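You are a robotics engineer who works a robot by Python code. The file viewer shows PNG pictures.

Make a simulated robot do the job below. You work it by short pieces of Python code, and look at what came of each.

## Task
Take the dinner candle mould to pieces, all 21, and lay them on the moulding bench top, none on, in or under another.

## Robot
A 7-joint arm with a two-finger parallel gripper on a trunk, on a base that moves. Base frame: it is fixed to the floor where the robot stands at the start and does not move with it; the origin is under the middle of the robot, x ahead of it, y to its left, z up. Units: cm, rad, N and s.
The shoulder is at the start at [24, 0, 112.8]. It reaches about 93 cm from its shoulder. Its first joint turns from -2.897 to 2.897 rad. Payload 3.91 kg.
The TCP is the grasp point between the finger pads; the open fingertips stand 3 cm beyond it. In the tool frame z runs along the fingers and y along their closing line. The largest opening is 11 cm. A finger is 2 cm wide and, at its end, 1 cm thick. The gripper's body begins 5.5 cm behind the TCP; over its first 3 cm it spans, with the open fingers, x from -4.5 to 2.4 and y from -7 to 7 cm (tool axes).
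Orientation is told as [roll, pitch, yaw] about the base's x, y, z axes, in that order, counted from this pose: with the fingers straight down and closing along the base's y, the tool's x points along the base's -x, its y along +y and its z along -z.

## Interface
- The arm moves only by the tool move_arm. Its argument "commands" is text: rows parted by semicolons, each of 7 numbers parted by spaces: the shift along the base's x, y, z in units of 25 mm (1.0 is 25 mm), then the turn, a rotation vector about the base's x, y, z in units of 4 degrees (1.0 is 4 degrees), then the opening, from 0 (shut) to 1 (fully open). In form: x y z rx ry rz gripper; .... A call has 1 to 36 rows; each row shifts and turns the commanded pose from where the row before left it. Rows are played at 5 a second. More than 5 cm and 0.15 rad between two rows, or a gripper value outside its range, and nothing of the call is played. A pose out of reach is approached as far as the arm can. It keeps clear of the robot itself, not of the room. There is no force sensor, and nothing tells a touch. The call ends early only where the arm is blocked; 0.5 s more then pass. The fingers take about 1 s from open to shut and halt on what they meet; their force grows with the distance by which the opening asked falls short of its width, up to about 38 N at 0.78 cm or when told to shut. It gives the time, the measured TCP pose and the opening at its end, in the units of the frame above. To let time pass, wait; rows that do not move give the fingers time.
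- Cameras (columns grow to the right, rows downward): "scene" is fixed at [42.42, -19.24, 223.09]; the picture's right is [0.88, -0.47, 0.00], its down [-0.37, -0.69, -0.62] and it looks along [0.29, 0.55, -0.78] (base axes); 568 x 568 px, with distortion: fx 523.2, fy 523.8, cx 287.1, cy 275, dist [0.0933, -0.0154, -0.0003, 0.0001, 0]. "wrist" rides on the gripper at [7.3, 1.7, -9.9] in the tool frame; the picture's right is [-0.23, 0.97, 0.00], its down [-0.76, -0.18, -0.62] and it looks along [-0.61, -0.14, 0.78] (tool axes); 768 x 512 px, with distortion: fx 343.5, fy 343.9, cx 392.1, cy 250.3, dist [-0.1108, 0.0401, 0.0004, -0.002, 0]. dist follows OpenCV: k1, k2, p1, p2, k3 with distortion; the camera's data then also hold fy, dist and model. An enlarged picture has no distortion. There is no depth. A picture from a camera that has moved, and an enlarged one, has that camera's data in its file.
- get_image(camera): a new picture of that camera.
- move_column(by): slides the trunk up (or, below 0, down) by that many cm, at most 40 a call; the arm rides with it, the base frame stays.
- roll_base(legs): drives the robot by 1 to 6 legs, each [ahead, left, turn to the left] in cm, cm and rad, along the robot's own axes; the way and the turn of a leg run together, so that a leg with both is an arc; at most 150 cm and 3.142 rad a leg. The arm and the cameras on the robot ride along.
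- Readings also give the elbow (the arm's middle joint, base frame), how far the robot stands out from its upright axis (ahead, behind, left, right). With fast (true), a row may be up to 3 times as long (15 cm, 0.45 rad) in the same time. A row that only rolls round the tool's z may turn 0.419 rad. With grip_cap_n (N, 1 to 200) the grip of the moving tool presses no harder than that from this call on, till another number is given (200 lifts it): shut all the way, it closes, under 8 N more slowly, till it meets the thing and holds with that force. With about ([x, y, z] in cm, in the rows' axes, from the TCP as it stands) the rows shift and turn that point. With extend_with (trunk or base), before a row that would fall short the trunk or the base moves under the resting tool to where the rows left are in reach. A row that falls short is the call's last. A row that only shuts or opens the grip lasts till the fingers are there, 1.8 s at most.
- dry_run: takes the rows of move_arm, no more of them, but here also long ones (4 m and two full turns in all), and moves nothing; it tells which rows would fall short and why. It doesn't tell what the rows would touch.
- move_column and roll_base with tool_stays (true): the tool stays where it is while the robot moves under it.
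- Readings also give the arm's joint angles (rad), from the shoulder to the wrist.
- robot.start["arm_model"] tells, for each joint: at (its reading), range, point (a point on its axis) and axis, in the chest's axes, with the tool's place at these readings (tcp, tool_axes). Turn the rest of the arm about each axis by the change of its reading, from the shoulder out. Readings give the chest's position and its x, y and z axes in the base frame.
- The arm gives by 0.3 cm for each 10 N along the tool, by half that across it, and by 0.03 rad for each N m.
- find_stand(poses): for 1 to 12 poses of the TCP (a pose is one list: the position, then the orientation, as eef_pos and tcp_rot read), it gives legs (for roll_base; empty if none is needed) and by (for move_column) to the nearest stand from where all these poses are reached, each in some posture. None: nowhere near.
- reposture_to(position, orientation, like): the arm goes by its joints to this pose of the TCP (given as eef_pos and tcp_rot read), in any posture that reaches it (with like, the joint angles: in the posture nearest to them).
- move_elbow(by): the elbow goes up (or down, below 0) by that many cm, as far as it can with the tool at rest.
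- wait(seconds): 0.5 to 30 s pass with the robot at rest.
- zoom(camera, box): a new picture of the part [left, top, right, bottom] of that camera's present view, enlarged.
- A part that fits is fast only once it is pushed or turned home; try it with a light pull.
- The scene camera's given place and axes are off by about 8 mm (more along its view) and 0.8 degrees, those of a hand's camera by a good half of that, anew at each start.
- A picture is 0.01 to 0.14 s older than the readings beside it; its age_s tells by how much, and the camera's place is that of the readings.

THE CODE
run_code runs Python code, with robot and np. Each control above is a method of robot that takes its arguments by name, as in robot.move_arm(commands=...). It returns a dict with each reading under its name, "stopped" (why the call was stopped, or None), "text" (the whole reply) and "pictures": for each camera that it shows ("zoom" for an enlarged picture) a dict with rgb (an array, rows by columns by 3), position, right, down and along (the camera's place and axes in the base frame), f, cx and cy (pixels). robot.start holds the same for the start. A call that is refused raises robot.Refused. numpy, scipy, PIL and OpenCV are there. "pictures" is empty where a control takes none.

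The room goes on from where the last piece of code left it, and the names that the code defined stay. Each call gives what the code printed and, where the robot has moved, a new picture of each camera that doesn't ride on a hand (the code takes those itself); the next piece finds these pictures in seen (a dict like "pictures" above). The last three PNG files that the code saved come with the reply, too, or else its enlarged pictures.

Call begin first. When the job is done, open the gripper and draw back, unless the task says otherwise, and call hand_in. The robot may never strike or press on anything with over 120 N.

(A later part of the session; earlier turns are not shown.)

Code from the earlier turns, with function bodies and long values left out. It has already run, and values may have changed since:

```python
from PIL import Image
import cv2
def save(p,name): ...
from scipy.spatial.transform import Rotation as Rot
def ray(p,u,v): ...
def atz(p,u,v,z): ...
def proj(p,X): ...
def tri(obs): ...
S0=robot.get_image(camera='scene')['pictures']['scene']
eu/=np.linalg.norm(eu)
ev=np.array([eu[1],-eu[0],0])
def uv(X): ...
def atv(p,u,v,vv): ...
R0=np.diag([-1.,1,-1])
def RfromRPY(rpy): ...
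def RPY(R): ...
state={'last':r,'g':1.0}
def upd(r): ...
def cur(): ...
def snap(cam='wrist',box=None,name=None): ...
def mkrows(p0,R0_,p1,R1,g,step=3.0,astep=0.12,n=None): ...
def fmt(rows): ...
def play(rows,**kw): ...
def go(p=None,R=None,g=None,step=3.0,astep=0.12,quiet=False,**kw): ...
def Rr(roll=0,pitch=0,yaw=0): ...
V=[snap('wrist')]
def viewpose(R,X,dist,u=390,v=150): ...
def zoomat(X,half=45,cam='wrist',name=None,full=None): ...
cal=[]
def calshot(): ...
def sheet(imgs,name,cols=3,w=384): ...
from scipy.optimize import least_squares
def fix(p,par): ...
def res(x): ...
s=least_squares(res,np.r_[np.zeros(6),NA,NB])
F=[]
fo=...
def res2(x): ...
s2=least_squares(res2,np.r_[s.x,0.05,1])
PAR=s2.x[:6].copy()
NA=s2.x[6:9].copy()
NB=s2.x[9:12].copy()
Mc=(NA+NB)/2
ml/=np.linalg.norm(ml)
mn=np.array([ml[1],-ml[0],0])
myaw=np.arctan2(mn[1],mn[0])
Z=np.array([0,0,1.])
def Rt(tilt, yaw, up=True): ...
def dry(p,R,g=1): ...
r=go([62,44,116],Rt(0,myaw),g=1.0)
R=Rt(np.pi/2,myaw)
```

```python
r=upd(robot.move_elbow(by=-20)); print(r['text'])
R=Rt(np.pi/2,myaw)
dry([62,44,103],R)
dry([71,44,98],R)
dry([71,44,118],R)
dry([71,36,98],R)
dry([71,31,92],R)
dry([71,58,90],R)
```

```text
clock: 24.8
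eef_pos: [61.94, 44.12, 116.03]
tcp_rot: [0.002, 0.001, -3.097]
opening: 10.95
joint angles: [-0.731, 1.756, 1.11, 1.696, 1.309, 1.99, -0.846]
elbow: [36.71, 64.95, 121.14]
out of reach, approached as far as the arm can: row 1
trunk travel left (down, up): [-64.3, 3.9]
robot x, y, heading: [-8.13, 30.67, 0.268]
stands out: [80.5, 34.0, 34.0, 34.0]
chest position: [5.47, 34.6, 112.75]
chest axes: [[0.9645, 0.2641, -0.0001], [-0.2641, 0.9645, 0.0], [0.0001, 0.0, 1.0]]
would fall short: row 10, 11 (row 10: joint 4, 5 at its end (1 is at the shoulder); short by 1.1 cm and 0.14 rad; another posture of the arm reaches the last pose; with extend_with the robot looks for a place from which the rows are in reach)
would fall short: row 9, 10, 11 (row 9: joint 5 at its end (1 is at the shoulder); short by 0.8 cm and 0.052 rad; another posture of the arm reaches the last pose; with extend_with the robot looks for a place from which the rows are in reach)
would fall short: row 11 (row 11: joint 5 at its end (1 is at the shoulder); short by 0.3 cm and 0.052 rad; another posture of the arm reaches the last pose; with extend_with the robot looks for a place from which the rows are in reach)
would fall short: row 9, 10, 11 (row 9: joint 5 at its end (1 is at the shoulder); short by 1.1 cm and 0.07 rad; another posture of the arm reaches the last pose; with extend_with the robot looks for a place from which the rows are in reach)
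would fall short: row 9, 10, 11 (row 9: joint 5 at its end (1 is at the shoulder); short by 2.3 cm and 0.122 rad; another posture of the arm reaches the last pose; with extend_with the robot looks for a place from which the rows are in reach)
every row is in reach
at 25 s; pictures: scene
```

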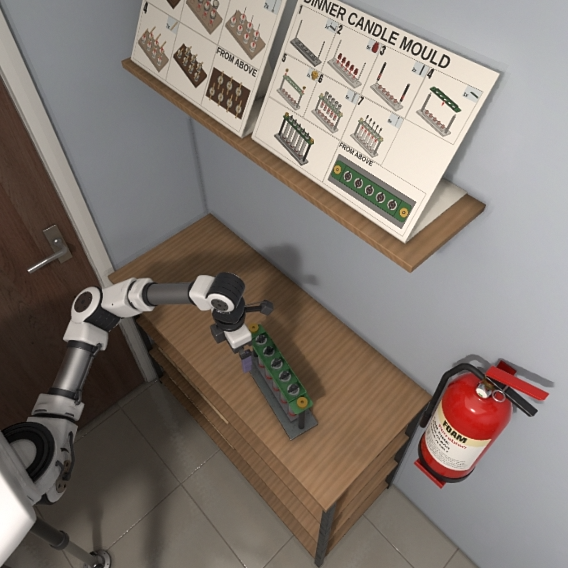

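```python
AM=robot.start['arm_model']; QL=np.array(AM['range'])
def fk(q,r=None,pts=False):
    r=r or state['last']
    Rm=np.eye(3);t=np.zeros(3);P=[]
    for i in range(7):
        a=np.array(AM['axis'][i]);pt=np.array(AM['point'][i]); P.append(Rm@pt+t)
        Ri=Rot.from_rotvec(a/np.linalg.norm(a)*(q[i]-AM['at'][i])).as_matrix()
        t=t+Rm@(pt-Ri@pt); Rm=Rm@Ri
    Cx=np.array(r['chest axes']).T; cp=np.array(r['chest position'])
    p=cp+Cx@(Rm@np.array(AM['tcp'])+t); R=Cx@Rm@np.array(AM['tool_axes']).T
    if pts: return p,R,[cp+Cx@x for x in P]
    return p,R
def ik(p,R,q0):
    q0=np.clip(q0,QL[:,0]+1e-3,QL[:,1]-1e-3)
    def f(q):
        a,b=fk(q); return np.r_[a-p,30*Rot.from_matrix(b@R.T).as_rotvec(),0.05*(q-q0)]
    s=least_squares(f,q0,bounds=(QL[:,0],QL[:,1])); return s.x,np.linalg.norm(s.fun[:6])
print(fk(r['joint angles']),cur())
qf=np.array([-0.8,1.9,1.2,1.9,-0.3,-1.2,1.5])
for p,R in [([62,44,118],Rt(np.pi/2,myaw)),([71,44,98],Rt(np.pi/2,myaw)),([71,31,90],Rt(np.pi/2,myaw)),([71,58,90],Rt(np.pi/2,myaw)),([71,58,113],Rt(np.pi/2,myaw)),([65,60,110],Rt(np.pi/4,myaw)),([65,75,83],Rt(0,0.27)),([75,44,100],Rt(0,myaw))]:
    q,e=ik(np.array(p),R,qf); print(p,q,round(e,2),fk(q,pts=True)[2][3])
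```

```text
(array([ 61.95,  44.13, 116.03]), array([[ 1.  ,  0.05,  0.  ],
       [ 0.05, -1.  , -0.  ],
       [ 0.  ,  0.  , -1.  ]])) (array([ 61.94,  44.12, 116.03]), array([[ 1.  ,  0.04,  0.  ],
       [ 0.04, -1.  , -0.  ],
       [ 0.  ,  0.  , -1.  ]]))
[62, 44, 118] [-1.25  1.74  1.42  2.56 -0.19 -1.09  1.51] 0.0 [ 20.43  72.44 119.17]
[71, 44, 98] [-1.01  1.46  1.95  2.2   0.46 -1.05  1.3 ] 0.0 [ 28.66  70.34 107.34]
[71, 31, 90] [-0.61  1.34  2.09  2.07  0.53 -1.39  1.24] 0.0 [ 39.57  62.02 102.94]
[71, 58, 90] [-1.28  1.27  1.99  1.94  0.84 -0.61  1.1 ] 0.0 [ 19.03  71.17 100.84]
[71, 58, 113] [-1.32  1.57  1.56  2.15 -0.01 -0.61  1.58] 0.0 [ 18.18  73.28 112.81]
[65, 60, 110] [-1.28  1.54  1.23  2.05 -1.29 -1.22  2.57] 0.0 [ 19.24  73.17 112.71]
[65, 75, 83] [-0.98  1.25  1.36  1.21 -1.19 -1.65  2.96] 0.0 [ 29.41  68.69 102.04]
[75, 44, 100] [-0.47  1.46  1.21  1.34 -1.37 -1.89  2.55] 0.0 [ 43.86  59.01 109.85]
at 25 s; pictures: none, as the robot has not moved
```

```python
R=Rt(np.radians(72),myaw)
dry([60,44,98],R)
r=go([60,44,110],Rt(np.radians(50),myaw))
r=go([60,44,96],R)
def ws(box=None,name=None): return fix(snap('wrist',box,name),PAR)
A1=ws(name='a.png')
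```

```text
would fall short: row 9 (row 9: joint 4, 5 at its end (1 is at the shoulder); short by 1.4 cm and 0.105 rad; another posture of the arm reaches the last pose; with extend_with the robot looks for a place from which the rows are in reach)
at [ 59.92  43.98 109.82] err [-0.08 -0.02 -0.18] rot err [-0.001, -0.003, 0.004] open 10.95 q [-1.141, 1.59, 1.23, 2.44, 2.075, 1.365, -1.114]
at [60.13 44.01 99.29] err [0.13 0.01 3.29] rot err [-0.003, 0.094, -0.0] open 10.95 q [-1.29, 1.152, 1.655, 2.56, 2.859, 1.222, -1.042]
at 28 s; pictures: scene, a.png
```

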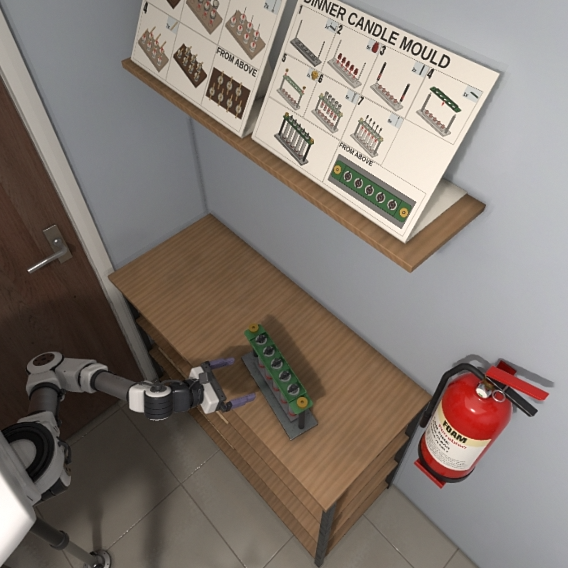

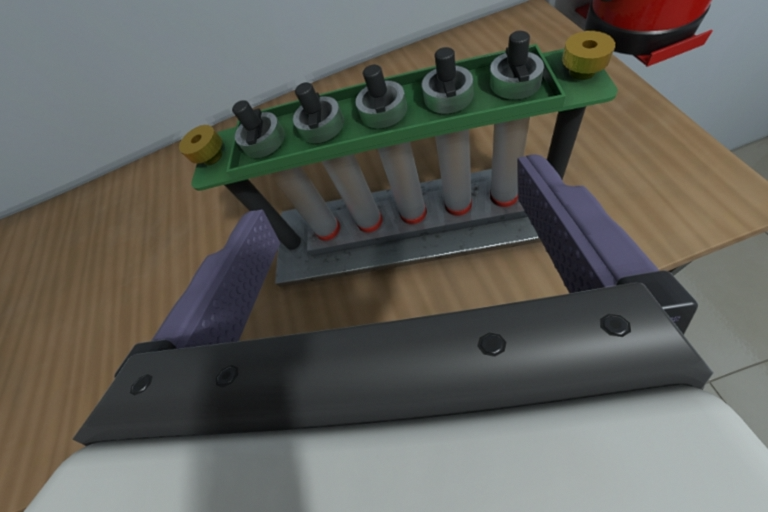

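```python
A2=ws([320,40,470,140],'a.png')
A3=ws([490,10,640,110],'b.png')
A4=ws([260,170,440,290],'c.png')
def M(a,b,z): return np.array([Mc[0],Mc[1],0])+a*ml+b*mn+z*Z
def toM(X): d=np.array(X)-Mc; return np.array([d@ml,d@mn,X[2]])
def atb(p,u,v,b=0):
    o,r=ray(p,u,v); return toM(o+r*(b-(o-Mc)@mn)/(r@mn))
for u,v in [(241,106),(304,88),(373,71),(445,53),(519,37)]: print(atb(A1,u,v))
```

```text
[ 8.7   0.   97.94]
[ 4.3  -0.   97.95]
[-0.13 -0.   97.88]
[-4.52 -0.   97.92]
[-8.88 -0.   97.88]
at 28 s; pictures: a.png, b.png, c.png
```

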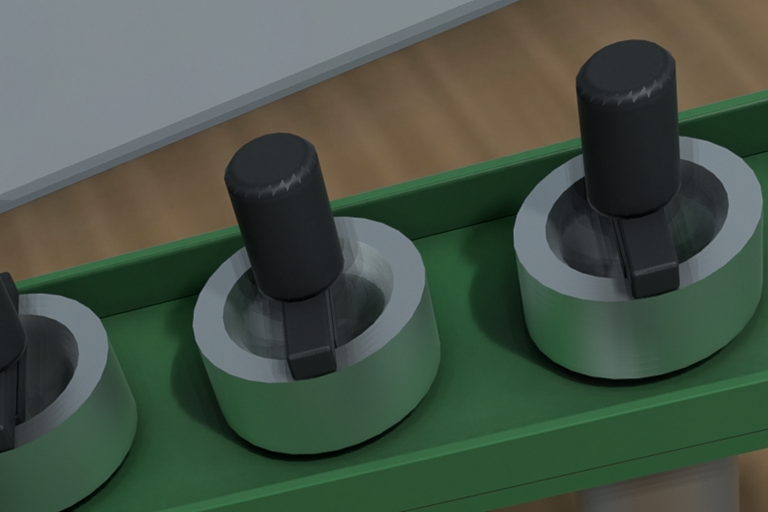

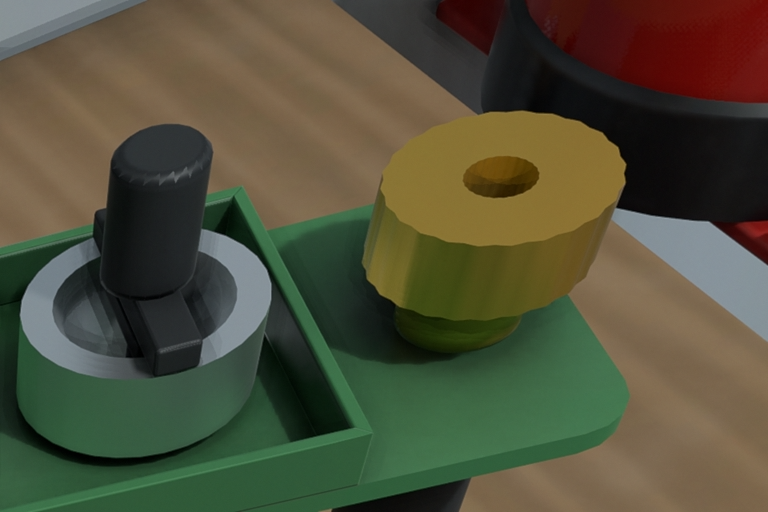

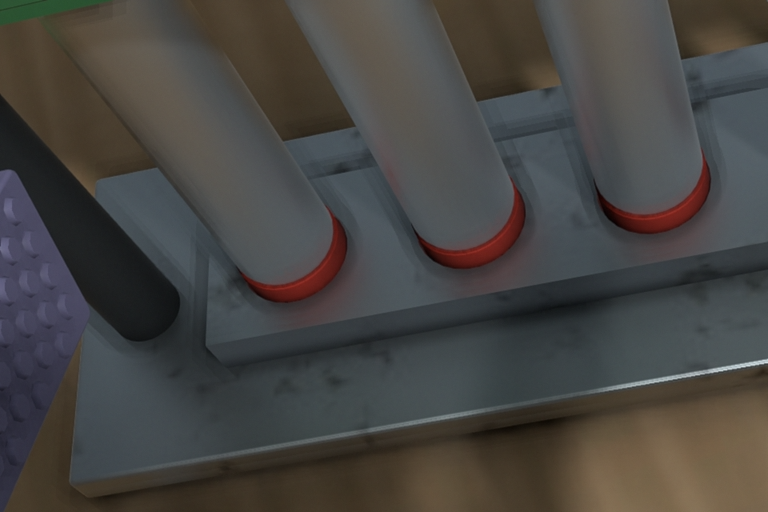

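```python
print('knob top',atb(A2,271,163),atb(A2,626,70),atb(A3,162,152))
print('knob sides',atb(A2,577,90),atb(A2,677,70))
print('knob bottom front',atb(A2,637,216,-0.6))
print('flange L/R',atb(A2,514,240),atb(A2,763,196))
print('flange front top/bottom',atb(A2,645,300,-1.5),atb(A2,647,379,-1.5))
print('nut',atb(A3,502,177),atb(A3,380,187),atb(A3,626,168),atb(A3,480,245,-1.3),atb(A3,462,320,-1.3))
# base plate corner, from several views
P0=fix(V[0],PAR);P1=fix(V[1],PAR)
X,e=tri([(A4,70,482),(P1,552,91),(fix(cal[1][0],PAR),522,54)]);print('base corner',toM(X),e)
print('base bottom',atb(A4,88,497,toM(X)[1]))
X,e=tri([(P0,195,170),(P1,207,157),(fix(cal[1][0],PAR),117,32),(fix(cal[2][0],PAR),151,83)]);print('bench corner',X,e)
save(cal[1][0],'a.png');save(cal[2][0],'b.png');save(cal[6][0],'c.png')
```

```text
knob top [-0.09 -0.   97.94] [-4.5   0.   97.94] [-8.9   0.   97.94]
knob sides [-3.9   0.   97.85] [-5.1   0.   97.77]
knob bottom front [-4.43 -0.6  96.42]
flange L/R [-2.88  0.   96.07] [-6.12  0.   95.81]
flange front top/bottom [-4.34 -1.5  95.89] [-4.29 -1.5  94.66]
nut [-13.33  -0.    96.45] [-11.77  -0.    96.74] [-14.93  -0.    96.14] [-12.58  -1.3   96.53] [-12.66  -1.3   95.5 ]
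base corner [15.3  -4.09 80.45] [0.11 0.14 0.24]
base bottom [15.53 -4.09 79.33]
bench corner [67.85 11.74 81.53] [0.12 0.33 0.95 0.55]
at 28 s; pictures: a.png, b.png, c.png
```

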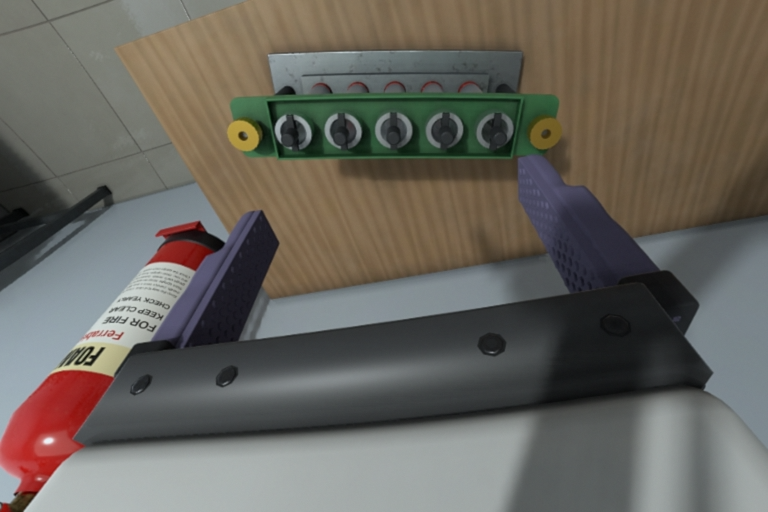

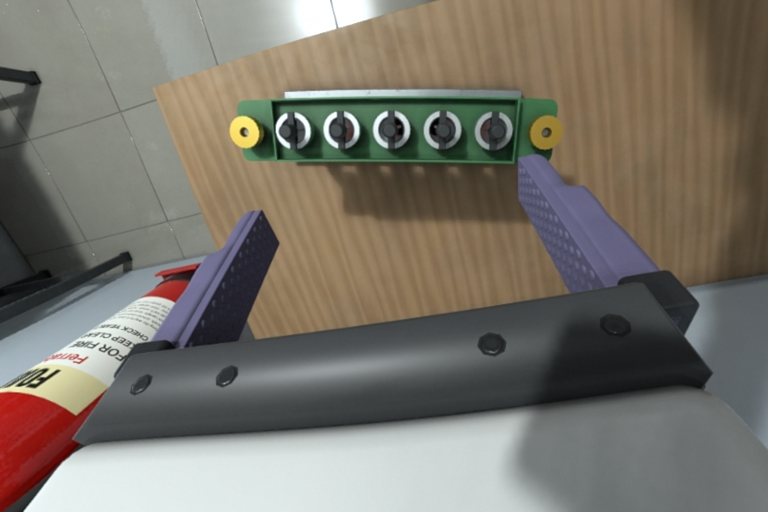

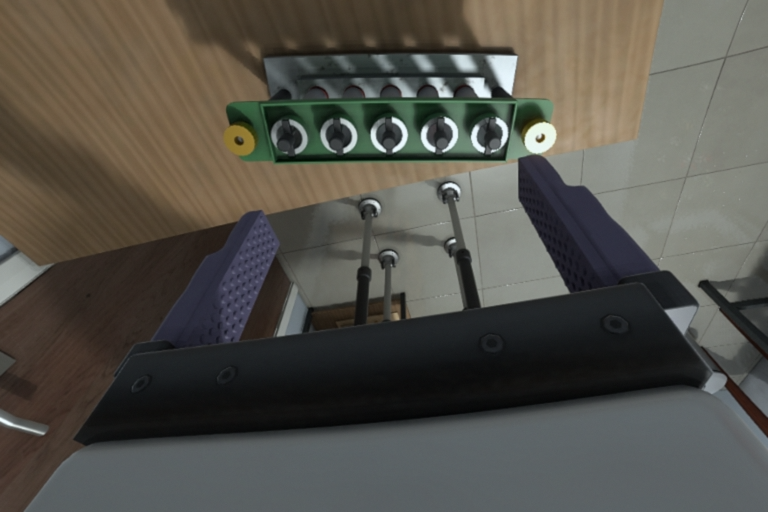

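```python
c1,c2,c6=[fix(cal[i][0],PAR) for i in (1,2,6)]
X,e=tri([(P0,194.5,170),(P1,207,157),(c1,115,49),(c2,153,88),(c6,637,138)]);print('bench corner',X,e)
X2,e=tri([(c1,268,54),(c2,285,92),(P1,330,138),(P0,319,181)]);print('base corner R front',toM(X2),e)
X2,e=tri([(c1,522,53),(c2,521,92),(P1,552,92),(A4,70,482)]);print('base corner L front',toM(X2),e)
for z in (79.3,79.6):
  print(atz(c6,637,138,z),atz(c6,41,265,z),atz(c1,270,298,z),atz(A1,540,1,z))
```

```text
bench corner [68.77 10.39 80.05] [0.2  0.23 0.21 0.05 0.25]
base corner R front [-14.62  -4.43  81.44] [0.15 0.04 0.13 0.09]
base corner L front [15.02 -4.28 81.02] [0.18 0.09 0.21 0.16]
[68.44  9.51 79.3 ] [ 40.8  111.63  79.3 ] [112.52  21.4   79.3 ] [111.34  21.94  79.3 ]
[68.54  9.74 79.6 ] [ 41.08 111.19  79.6 ] [112.19  21.55  79.6 ] [110.79  22.13  79.6 ]
at 28 s; pictures: none, as the robot has not moved
```

```python
C0=np.array([68.6,9.9,0]); BZ=79.7
def B(u,v,z): return C0+u*eu+v*ev+z*Z
def toB(X): d=np.array(X)-C0; return np.array([d@eu,d@ev,X[2]])
byaw=0.27
Rg=Rt(np.radians(65),myaw)
def tcp_for(X,R,zt=2.2,xt=0): return np.array(X)-R@np.array([xt,0,zt])
G=tcp_for(M(8.75,0,97.55),Rg)
r=go(G-Rg[:,2]*6,Rg,g=0.3)
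for i in range(3):
    r=play([[0,0,0,0,0,0,0.3]]); print(r['eef_pos'],r['tcp_rot'])
for d in (0.4,-0.4,0.4,-0.4):
    r=play([[0,d,0,0,0,0,0.3]]); print(r['eef_pos'],r['tcp_rot'])
p=ws(name='a.png')
```

```text
at [ 65.16  53.08 101.22] err [-0.   -0.01  0.2 ] rot err [-0.005, -0.001, -0.005] open 3.25 q [-1.353, 1.257, 1.532, 2.325, 2.581, 0.97, -0.885]
[65.14, 53.07, 101.21] [0.012, 1.136, -3.09]
[65.14, 53.06, 101.21] [0.012, 1.136, -3.09]
[65.14, 53.05, 101.21] [0.012, 1.136, -3.09]
[65.16, 53.9, 101.24] [0.012, 1.136, -3.09]
[65.16, 53.04, 101.11] [0.012, 1.136, -3.09]
[65.09, 54.06, 101.27] [0.012, 1.136, -3.09]
[65.12, 53.01, 101.19] [0.012, 1.136, -3.088]
at 33 s; pictures: scene, a.png
```

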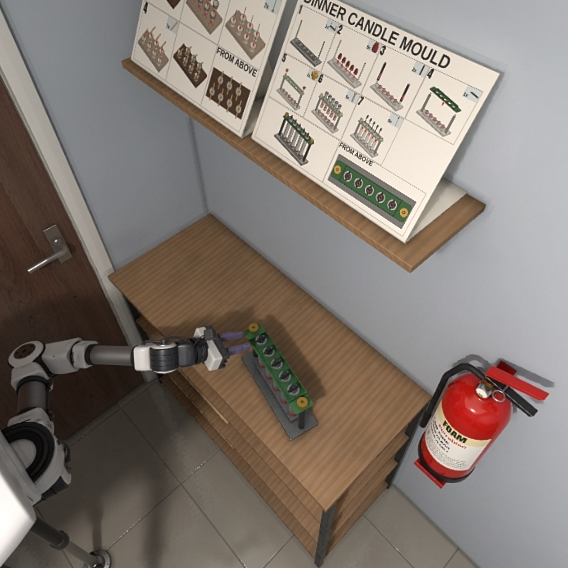

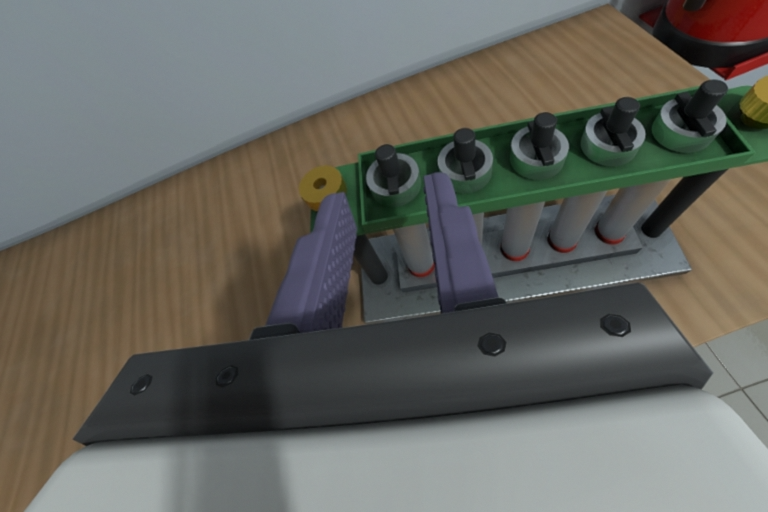

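```python
def sync(w=1.0):
    p,R=cur()
    if 'cp' not in state or w==1: state['cp'],state['cR']=p,R; return
    state['cp']=state['cp']+w*(p-state['cp'])
    state['cR']=Rot.from_rotvec(w*Rot.from_matrix(R@state['cR'].T).as_rotvec()).as_matrix()@state['cR']
sync(); state['cp']=np.array([65.14,53.04,101.19])
class Halt(Exception): pass
def path(wps,g=None,free=True,quiet=False,tol=0.6,**kw):
    # wps: list of (p,R,step,astep)
    if g is None: g=state['g']
    state['g']=g
    p0,Rc=state['cp'],state['cR']; rows=[]
    for w in wps:
        p=p0 if w[0] is None else np.array(w[0],float); R=Rc if w[1] is None else w[1]
        rows+=mkrows(p0,Rc,p,R,g,w[2] if len(w)>2 else 3.0,w[3] if len(w)>3 else 0.12); p0,Rc=p,R
    for i in range(0,len(rows),36):
        r=upd(robot.move_arm(commands=fmt(rows[i:i+36]),**kw))
        if r['stopped'] or 'out of reach' in r['text']:
            print(r['text']); sync(); raise Halt('short or blocked')
    state['cp'],state['cR']=p0,Rc
    p1,R1=cur(); e=p1-p0; er=Rot.from_matrix(R1@Rc.T).as_rotvec()
    if not quiet: print('at',p1,'err',e,'rot',np.round(er,3).tolist(),'open',r['opening'],'q',np.array(r['joint angles']))
    if np.linalg.norm(e)>tol: print(r['text']); raise Halt('lag')
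    if free: sync(0.25)
    return r
def mv(p=None,R=None,g=None,step=3.0,astep=0.12,**kw): return path([(p,R,step,astep)],g=g,**kw)
def grip(g,cap=None,n=1):
    kw={} if cap is None else {'grip_cap_n':cap}
    state['g']=g
    r=upd(robot.move_arm(commands=fmt([[0,0,0,0,0,0,g]]*n),**kw)); print('grip',r['opening'],r['eef_pos'],r['stopped']); return r
def overlay(p,pts,name,col=(255,255,0)):
    im=p['rgb'].copy()
    for u,v in proj(p,pts):
        if abs(u)<5000 and abs(v)<5000: cv2.circle(im,(int(round(u)),int(round(v))),2,col,-1)
    Image.fromarray(im).save(name)
for u,v in [(386,152),(463,135),(545,119),(627,104),(714,86)]: print(atb(p,u,v), toM(atz(p,u,v,97.94)))
mv(G,Rg,g=0.26,step=1.0)
p=ws([290,130,500,270]); overlay(p,[M(8.75,0,97.94),M(4.35,0,97.94)],'a.png')
```

```text
[ 8.67 -0.   97.94] [ 8.67 -0.   97.94]
[ 4.36 -0.   98.01] [ 4.35  0.07 97.94]
[-0.08 -0.   98.02] [-0.11  0.07 97.94]
[-4.48 -0.   97.99] [-4.51  0.04 97.94]
[-8.88 -0.   98.03] [-8.98  0.09 97.94]
at [70.75 53.39 98.35] err [ 0.15  0.05 -0.13] rot [-0.0, 0.008, -0.004] open 2.87 q [-1.22  1.23  1.55  2.15  2.63  0.92 -0.87]
at 35 s; pictures: scene, a.png
```

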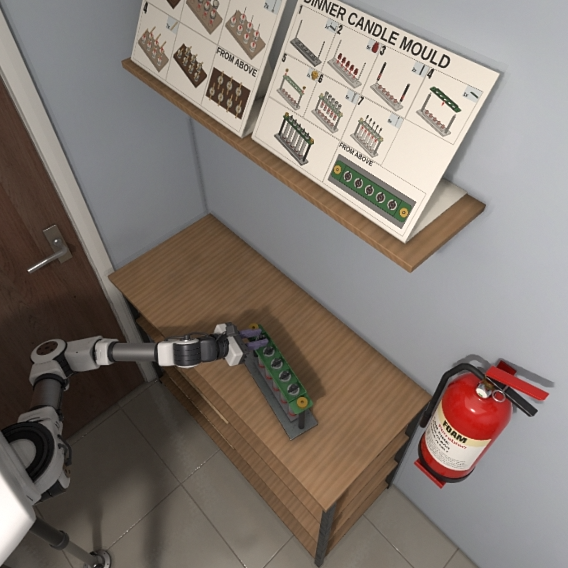

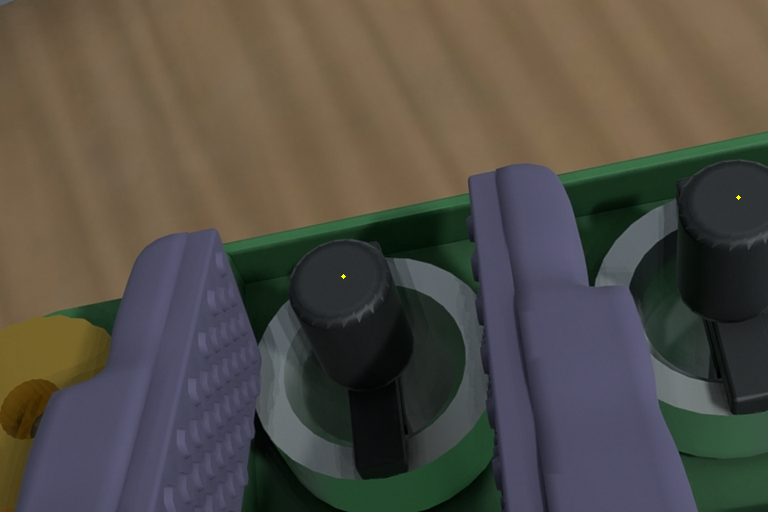

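```python
grip(0,cap=15)
mv(G+2*Z,step=0.5,free=False)
p=ws([290,130,560,310],'a.png')
snap('scene',[215,300,345,430],'b.png');
```

```text
grip 1.08 [70.72, 53.39, 98.35] None
at [ 70.55  53.17 100.59] err [-0.05 -0.17  0.11] rot [0.008, -0.0, -0.005] open 1.08 q [-1.21  1.26  1.51  2.16  2.6   0.94 -0.88]
at 38 s; pictures: scene, a.png, b.png
```

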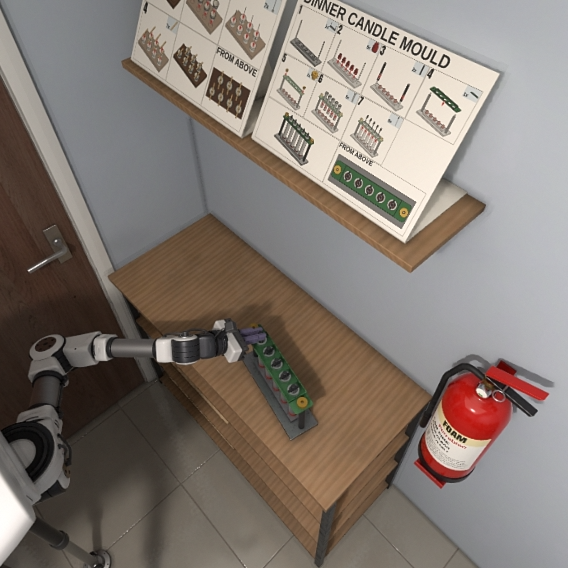

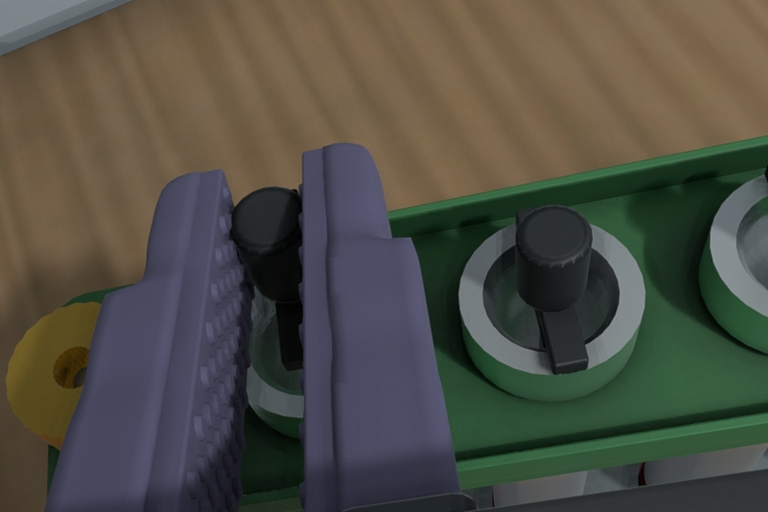

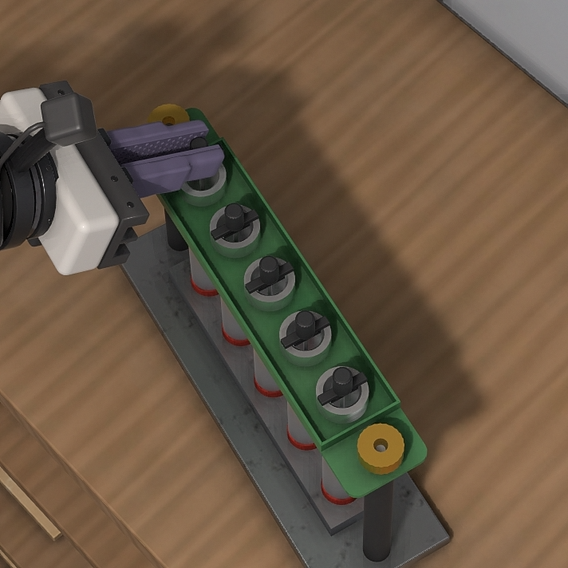

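```python
mv(G+20*Z,step=1.5)
p=ws(name='a.png')
sp=snap('scene',[195,260,325,390],'b.png');
```

```text
at [ 70.51  53.27 118.5 ] err [-0.09 -0.07  0.02] rot [0.008, 0.004, -0.005] open 1.08 q [-1.13  1.59  1.16  2.08  2.13  1.08 -0.83]
at 40 s; pictures: scene, a.png, b.png
```

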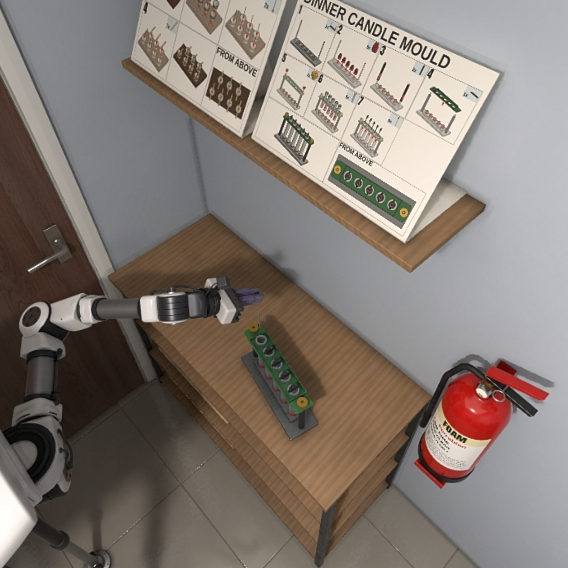

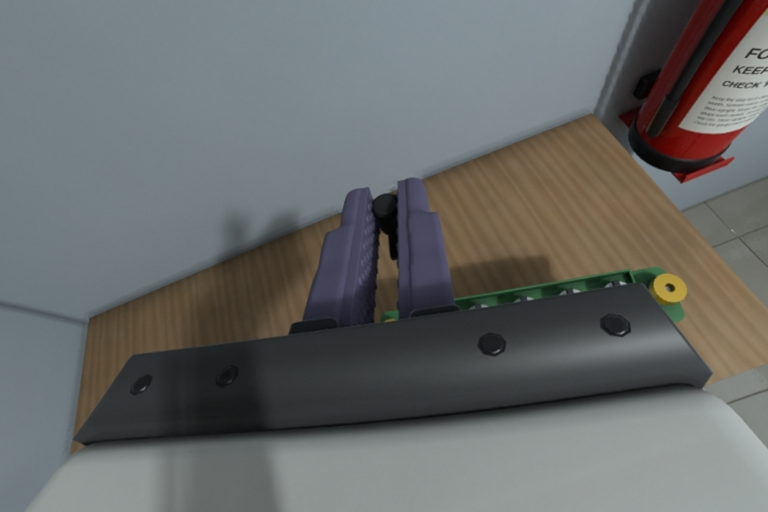

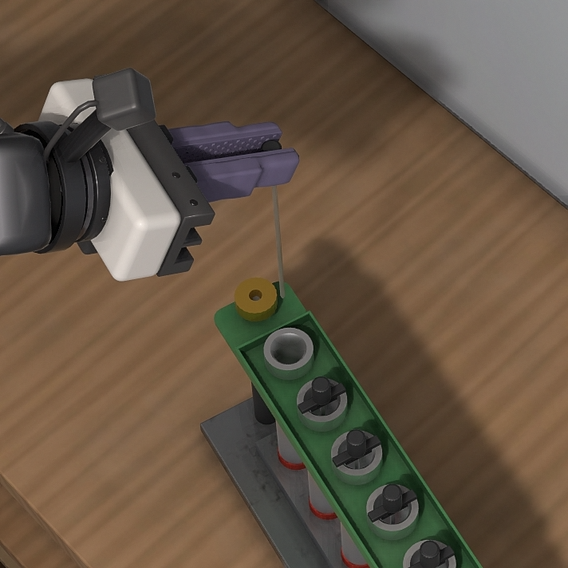

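```python
def dryp(wps,g=0):
    p0,Rc=state['cp'],state['cR']; rows=[]
    for w in wps:
        p=p0 if w[0] is None else np.array(w[0],float); R=Rc if w[1] is None else w[1]
        rows+=mkrows(p0,Rc,p,R,g,12,0.4); p0,Rc=p,R
    t=robot.dry_run(commands=fmt(rows))['text']; print(len(rows),t); return 'every row' in t
def rollz(R,a): return R@Rot.from_euler('z',a).as_matrix()
def layway(u,v,z,tilt,yaw=byaw,via=None,zt=2.2):
    Ra=Rt(np.radians(45),yaw); Rp=Rt(np.radians(tilt),yaw,up=False)
    H=B(max(u-8,58),6,113) if via is None else via
    return [(H,Ra),(H,rollz(Ra,np.pi/2)),(H-4*Z,rollz(Ra,np.pi*0.99)),(tcp_for(B(u,v,z+8),Rp,zt),Rp),(tcp_for(B(u,v,z),Rp,zt),Rp)]
for u,v in [(76,23),(70,23),(82,23),(90,6),(56,6),(52,23)]:
    dryp(layway(u,v,81.5,20))
```

```text
15 would fall short: row 14, 15 (row 14: joint 7 at its end (1 is at the shoulder); short by 8.5 cm and 0.14 rad; another posture of the arm reaches the last pose; with extend_with the robot looks for a place from which the rows are in reach)
14 would fall short: row 13, 14 (row 13: joint 7 at its end (1 is at the shoulder); short by 2.5 cm and 0.052 rad; another posture of the arm reaches the last pose; with extend_with the robot looks for a place from which the rows are in reach)
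15 would fall short: row 13, 14, 15 (row 13: joint 7 at its end (1 is at the shoulder); short by 8.5 cm and 0.14 rad; no clear posture reaches the last pose from here; it does with the base 10.0 cm ahead and 0.0 to the left; it does with the tool turned by [0.436, -0.262, 0.122] rad about the base axes; with extend_with the robot looks for a place from which the rows are in reach)
15 would fall short: row 12, 13, 14, 15 (row 12: joint 7 at its end (1 is at the shoulder); short by 0.4 cm and 0.157 rad; another posture of the arm reaches the last pose; with extend_with the robot looks for a place from which the rows are in reach)
13 every row is in reach
14 every row is in reach
at 40 s; pictures: scene
```

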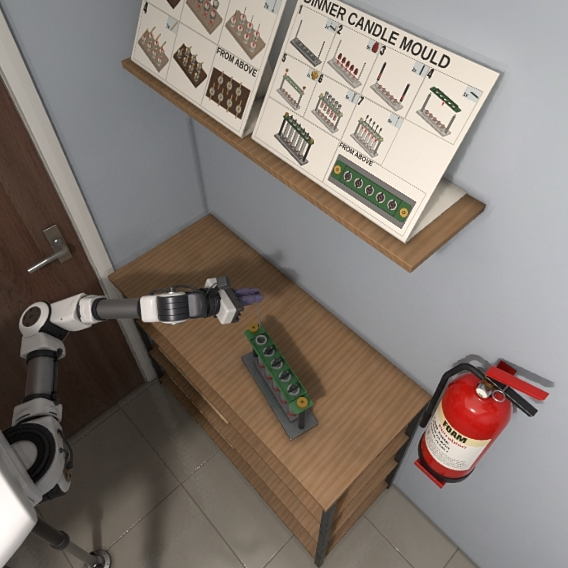

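```python
r=upd(robot.roll_base(legs=[[1,17,0]])); print(r['text']); sync()
for u,v in [(82,23),(76,23),(58,23),(90,5),(84,5),(58,5)]:
    print(u,v,end=' ');dryp(layway(u,v,81.5,20))
for a in (-13.3,-8.9):
    Gq=tcp_for(M(a,0,97.55),Rg); dryp([(Gq+15*Z,Rg),(Gq-6*Rg[:,2],Rg),(Gq,Rg),(Gq-4*Z,Rg)])
```

```text
clock: 43.2
eef_pos: [70.06, 55.04, 118.39]
tcp_rot: [-0.019, 1.131, -3.117]
opening: 1.08
joint angles: [-1.133, 1.593, 1.164, 2.077, 2.136, 1.079, -0.826]
elbow: [24.1, 73.88, 114.28]
trunk travel left (down, up): [-63.6, 4.6]
robot x, y, heading: [-8.43, 32.36, 0.265]
stands out: [85.1, 34.0, 38.4, 34.0]
chest position: [5.0, 36.27, 112.11]
chest axes: [[0.9645, 0.2641, 0.0], [-0.2641, 0.9645, 0.0], [0.0, 0.0, 1.0]]
stopped in leg 1: the robot was blocked (the scanner: something stands in the base's way); the commanded pose is now the measured one
82 23 15 would fall short: row 13, 14, 15 (row 13: joint 7 at its end (1 is at the shoulder); short by 6.6 cm and 0.105 rad; another posture of the arm reaches the last pose; with extend_with the robot looks for a place from which the rows are in reach)
76 23 15 would fall short: row 14, 15 (row 14: joint 7 at its end (1 is at the shoulder); short by 6.7 cm and 0.122 rad; another posture of the arm reaches the last pose; with extend_with the robot looks for a place from which the rows are in reach)
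58 23 13 every row is in reach
90 5 15 would fall short: row 12, 13, 14, 15 (row 12: joint 7 at its end (1 is at the shoulder); short by 0.2 cm and 0.105 rad; another posture of the arm reaches the last pose; with extend_with the robot looks for a place from which the rows are in reach)
84 5 14 would fall short: row 12, 13, 14 (row 12: joint 7 at its end (1 is at the shoulder); short by 3.5 cm and 0.087 rad; another posture of the arm reaches the last pose; with extend_with the robot looks for a place from which the rows are in reach)
58 5 13 every row is in reach
7 every row is in reach
6 every row is in reach
at 43 s; pictures: scene
```

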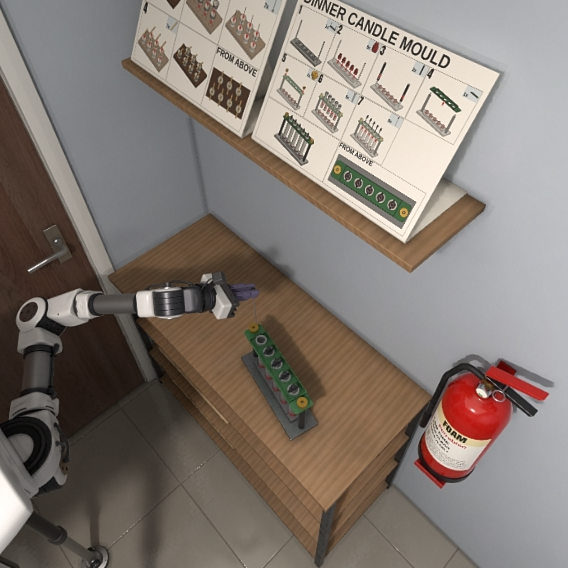

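```python
f0=fix(F[0],PAR)
print('legs of rear furniture',toB(atz(f0,215,372,0)),toB(atz(f0,399,340,0)))
print('robot feet',[toB(atz(f0,u,v,2)) for u,v in [(332,160),(490,123),(369,264),(497,238)]])
print('door frame',toB(atz(f0,183,318,0)),toB(atz(f0,58,72,0)))
print('robot',toB([-8.43,32.36,0]))
c5=fix(cal[5][0],PAR); save(c5,'a.png'); save(cal[4][0],'b.png')
snap('scene',[0,300,268,568],'c.png');
```

```text
legs of rear furniture [ 106.68 -101.74    0.  ] [  54.68 -101.88    0.  ]
robot feet [array([ 57.03, -46.98,   2.  ]), array([ 23.63, -46.62,   2.  ]), array([ 56.  , -74.83,   2.  ]), array([ 25.69, -74.58,   2.  ])]
door frame [107.12 -81.57   0.  ] [104.55 -17.15   0.  ]
robot [ 42.19 -68.25   0.  ]
at 43 s; pictures: a.png, b.png, c.png
```

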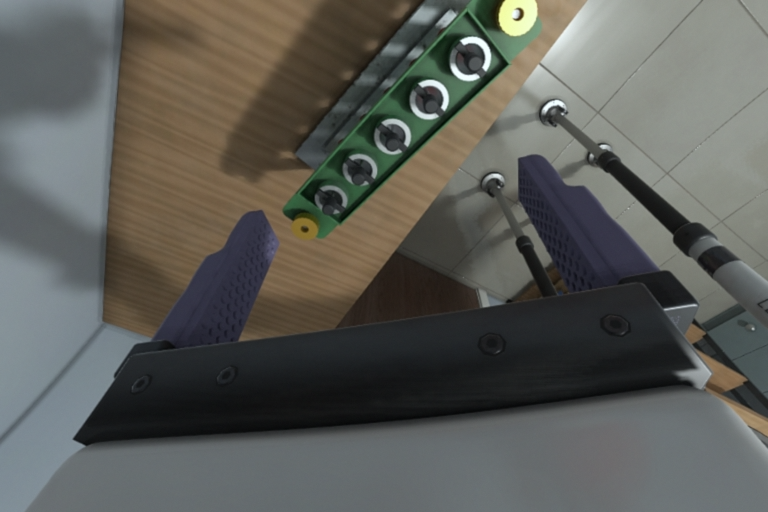

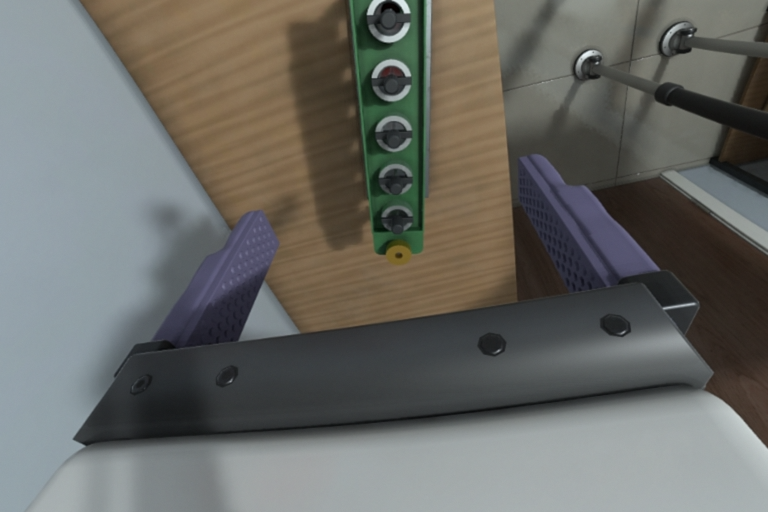

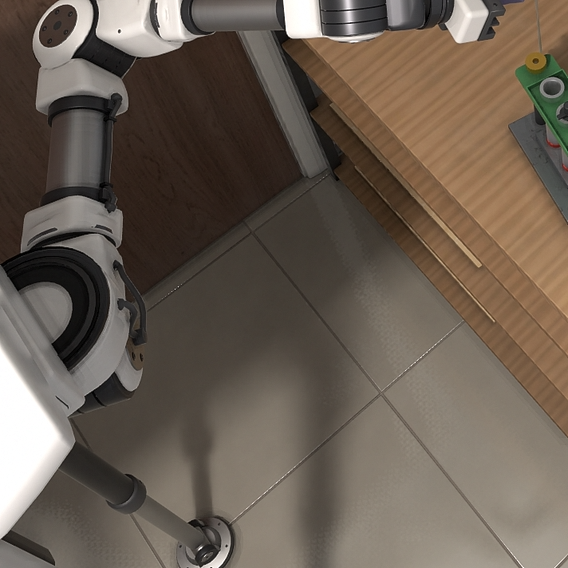

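```python
def atu(p,u,v,uu):
    o,r=ray(p,u,v); return toB(o+r*(uu-(o-C0)@eu)/(r@eu))
for uu in (107,101): print([atu(S0,u,v,uu) for u,v in [(60,255),(28,270)]])
print('elbow',toB(state['last']['elbow']))
```

```text
[array([107.  , -10.29,  96.13]), array([107.  , -20.27,  97.1 ])]
[array([101.  , -11.35, 102.08]), array([101.  , -20.87, 103.  ])]
elbow [ 73.53 -25.82 114.28]
at 43 s; pictures: none, as the robot has not moved
```

```python
r=upd(robot.roll_base(legs=[[6.5,0,0],[0,10,0]])); print(r['text']); sync()
print(toB(r['robot x, y, heading']))
for u,v in [(82,23),(76,23),(58,23),(90,5),(84,5),(58,5)]:
    print(u,v,end=' ');dryp(layway(u,v,81.5,20))
for a in (-13.3,-8.9):
    Gq=tcp_for(M(a,0,97.55),Rg); dryp([(Gq+15*Z,Rg),(Gq-5*Rg[:,2],Rg),(Gq,Rg),(Gq-4*Z,Rg)])
```

```text
clock: 45.5
eef_pos: [73.75, 66.36, 118.61]
tcp_rot: [-0.019, 1.131, -3.117]
opening: 1.08
joint angles: [-1.133, 1.593, 1.164, 2.077, 2.136, 1.079, -0.826]
elbow: [27.66, 85.29, 114.25]
trunk travel left (down, up): [-63.6, 4.6]
robot x, y, heading: [-4.62, 43.87, 0.264]
stands out: [85.1, 34.0, 38.4, 34.0]
chest position: [8.76, 47.6, 112.14]
chest axes: [[0.9645, 0.2643, 0.0001], [-0.2643, 0.9645, -0.0002], [-0.0002, 0.0001, 1.0]]
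[ 52.27 -61.5    0.26]
82 23 15 every row is in reach
76 23 14 every row is in reach
58 23 13 every row is in reach
90 5 14 would fall short: row 13, 14 (row 13: joint 7 at its end (1 is at the shoulder); short by 5.3 cm and 0.122 rad; another posture of the arm reaches the last pose; with extend_with the robot looks for a place from which the rows are in reach)
84 5 14 every row is in reach
58 5 13 every row is in reach
7 every row is in reach
7 every row is in reach
at 45 s; pictures: scene
```

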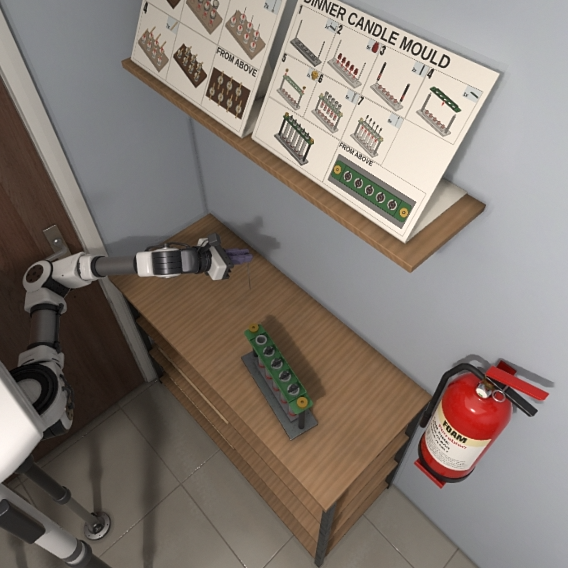

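```python
VIA=B(64,6,112)
w=layway(82,24,81.5,20,via=VIA)
path(w[:3]); print(toB(state['last']['elbow']))
path(w[3:4]); print(toB(state['last']['elbow']))
p=ws(name='a.png')
sp=snap('scene',[150,200,270,320],'b.png');
```

```text
at [ 57.26  73.13 107.78] err [-0.05 -0.05 -0.22] rot [-0.003, 0.005, 0.002] open 1.08 q [-1.65  1.87  1.35  2.39  1.84  0.98  2.12]
[ 86.53 -36.71 123.94]
at [69.03 95.2  91.37] err [-0.1   0.07 -0.2 ] rot [-0.005, 0.006, -0.002] open 1.08 q [-1.15  1.65  1.73  1.29  1.5   1.1   2.99]
[ 83.46 -19.42 114.99]
at 55 s; pictures: scene, a.png, b.png
```

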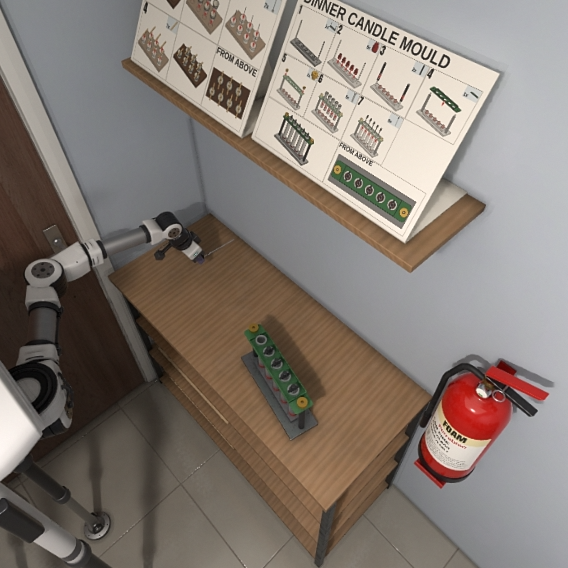

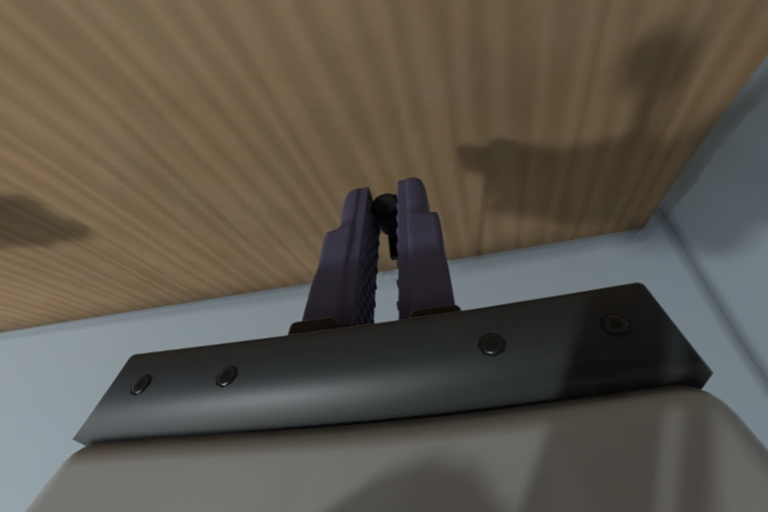

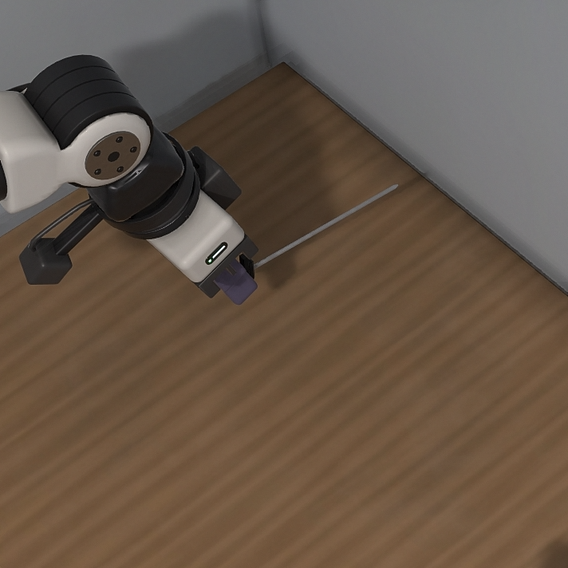

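```python
Rp=Rt(np.radians(20),byaw,up=False)
SH=[]
for z,n in ((85.5,'a'),(83.3,'b'),(82.3,'c')):
    mv(tcp_for(B(82,24,z),Rp),step=1.0)
    SH.append(ws([290,120,500,260],n+'.png'))
```

```text
at [69.13 95.18 87.5 ] err [-0.    0.05 -0.07] rot [-0.001, 0.004, 0.001] open 1.08 q [-1.14  1.6   1.77  1.28  1.54  1.05  2.99]
at [69.12 95.13 85.23] err [-0.01 -0.   -0.14] rot [-0.001, 0.003, 0.001] open 1.08 q [-1.13  1.57  1.79  1.27  1.56  1.02  2.99]
at [69.14 95.   84.12] err [ 0.01 -0.13 -0.25] rot [-0.001, 0.002, 0.001] open 1.08 q [-1.13  1.55  1.8   1.26  1.57  1.01  2.99]
at 58 s; pictures: scene, a.png, b.png, c.png
```

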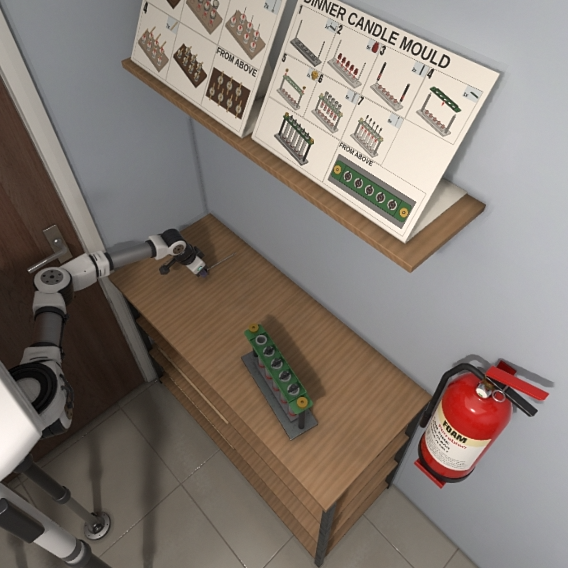

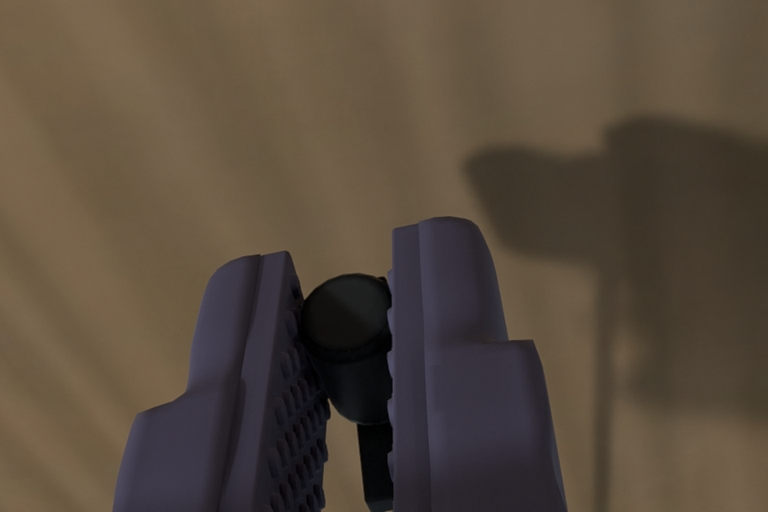

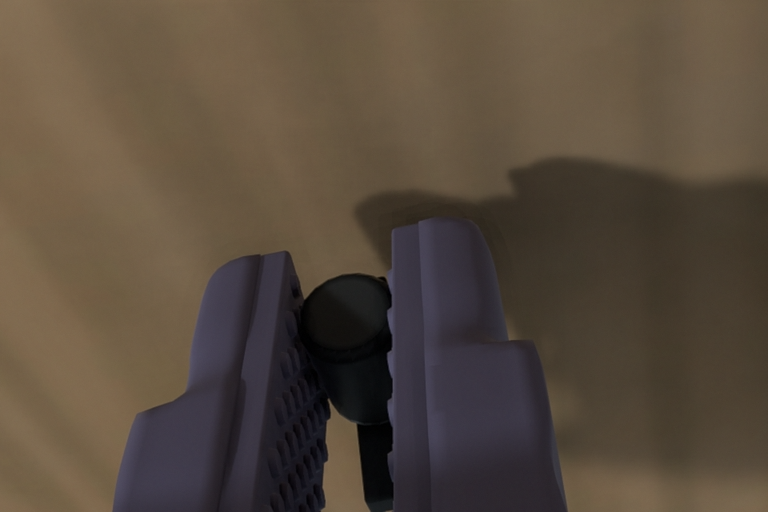

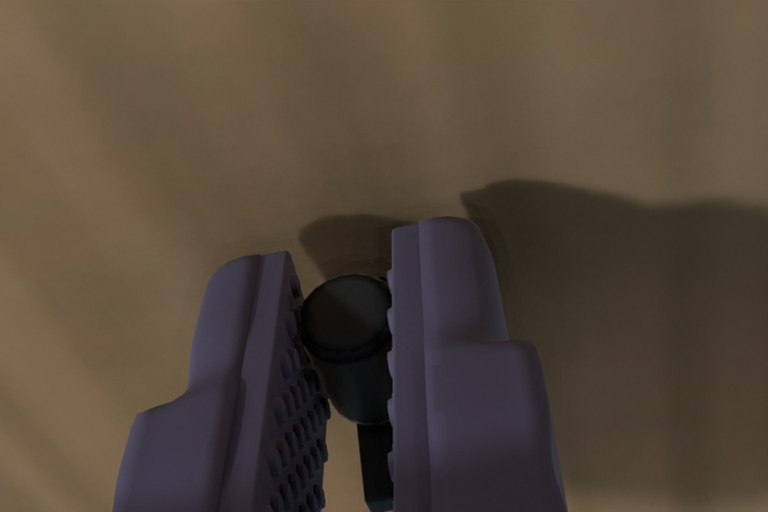

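```python
mv(tcp_for(B(82,24,81.45),Rp),step=0.4,free=False)
def release(g0,g1,n=8):
    rows=[[0,0,0,0,0,0,g] for g in np.linspace(g0,g1,n)]
    # tiny shifts keep the rows at their normal pace
    state['g']=g1
    r=upd(robot.move_arm(commands=fmt(rows))); print('released',r['opening'],r['clock'])
release(0.14,0.36,4)
ws([290,120,500,260],'a.png')
mv(state['cp']+8*Z,step=1.5)
p=ws(name='b.png')
sp=snap('scene',[150,200,270,320],'c.png');
```

```text
at [69.11 95.04 83.72] err [-0.02 -0.09  0.2 ] rot [0.001, -0.002, 0.001] open 1.08 q [-1.12  1.55  1.8   1.26  1.57  1.    2.99]
released 3.99 60.7
at [69.17 95.18 91.58] err [0.04 0.05 0.06] rot [0.001, -0.005, -0.001] open 3.99 q [-1.15  1.65  1.73  1.3   1.5   1.1   2.99]
at 62 s; pictures: scene, a.png, b.png, c.png
```

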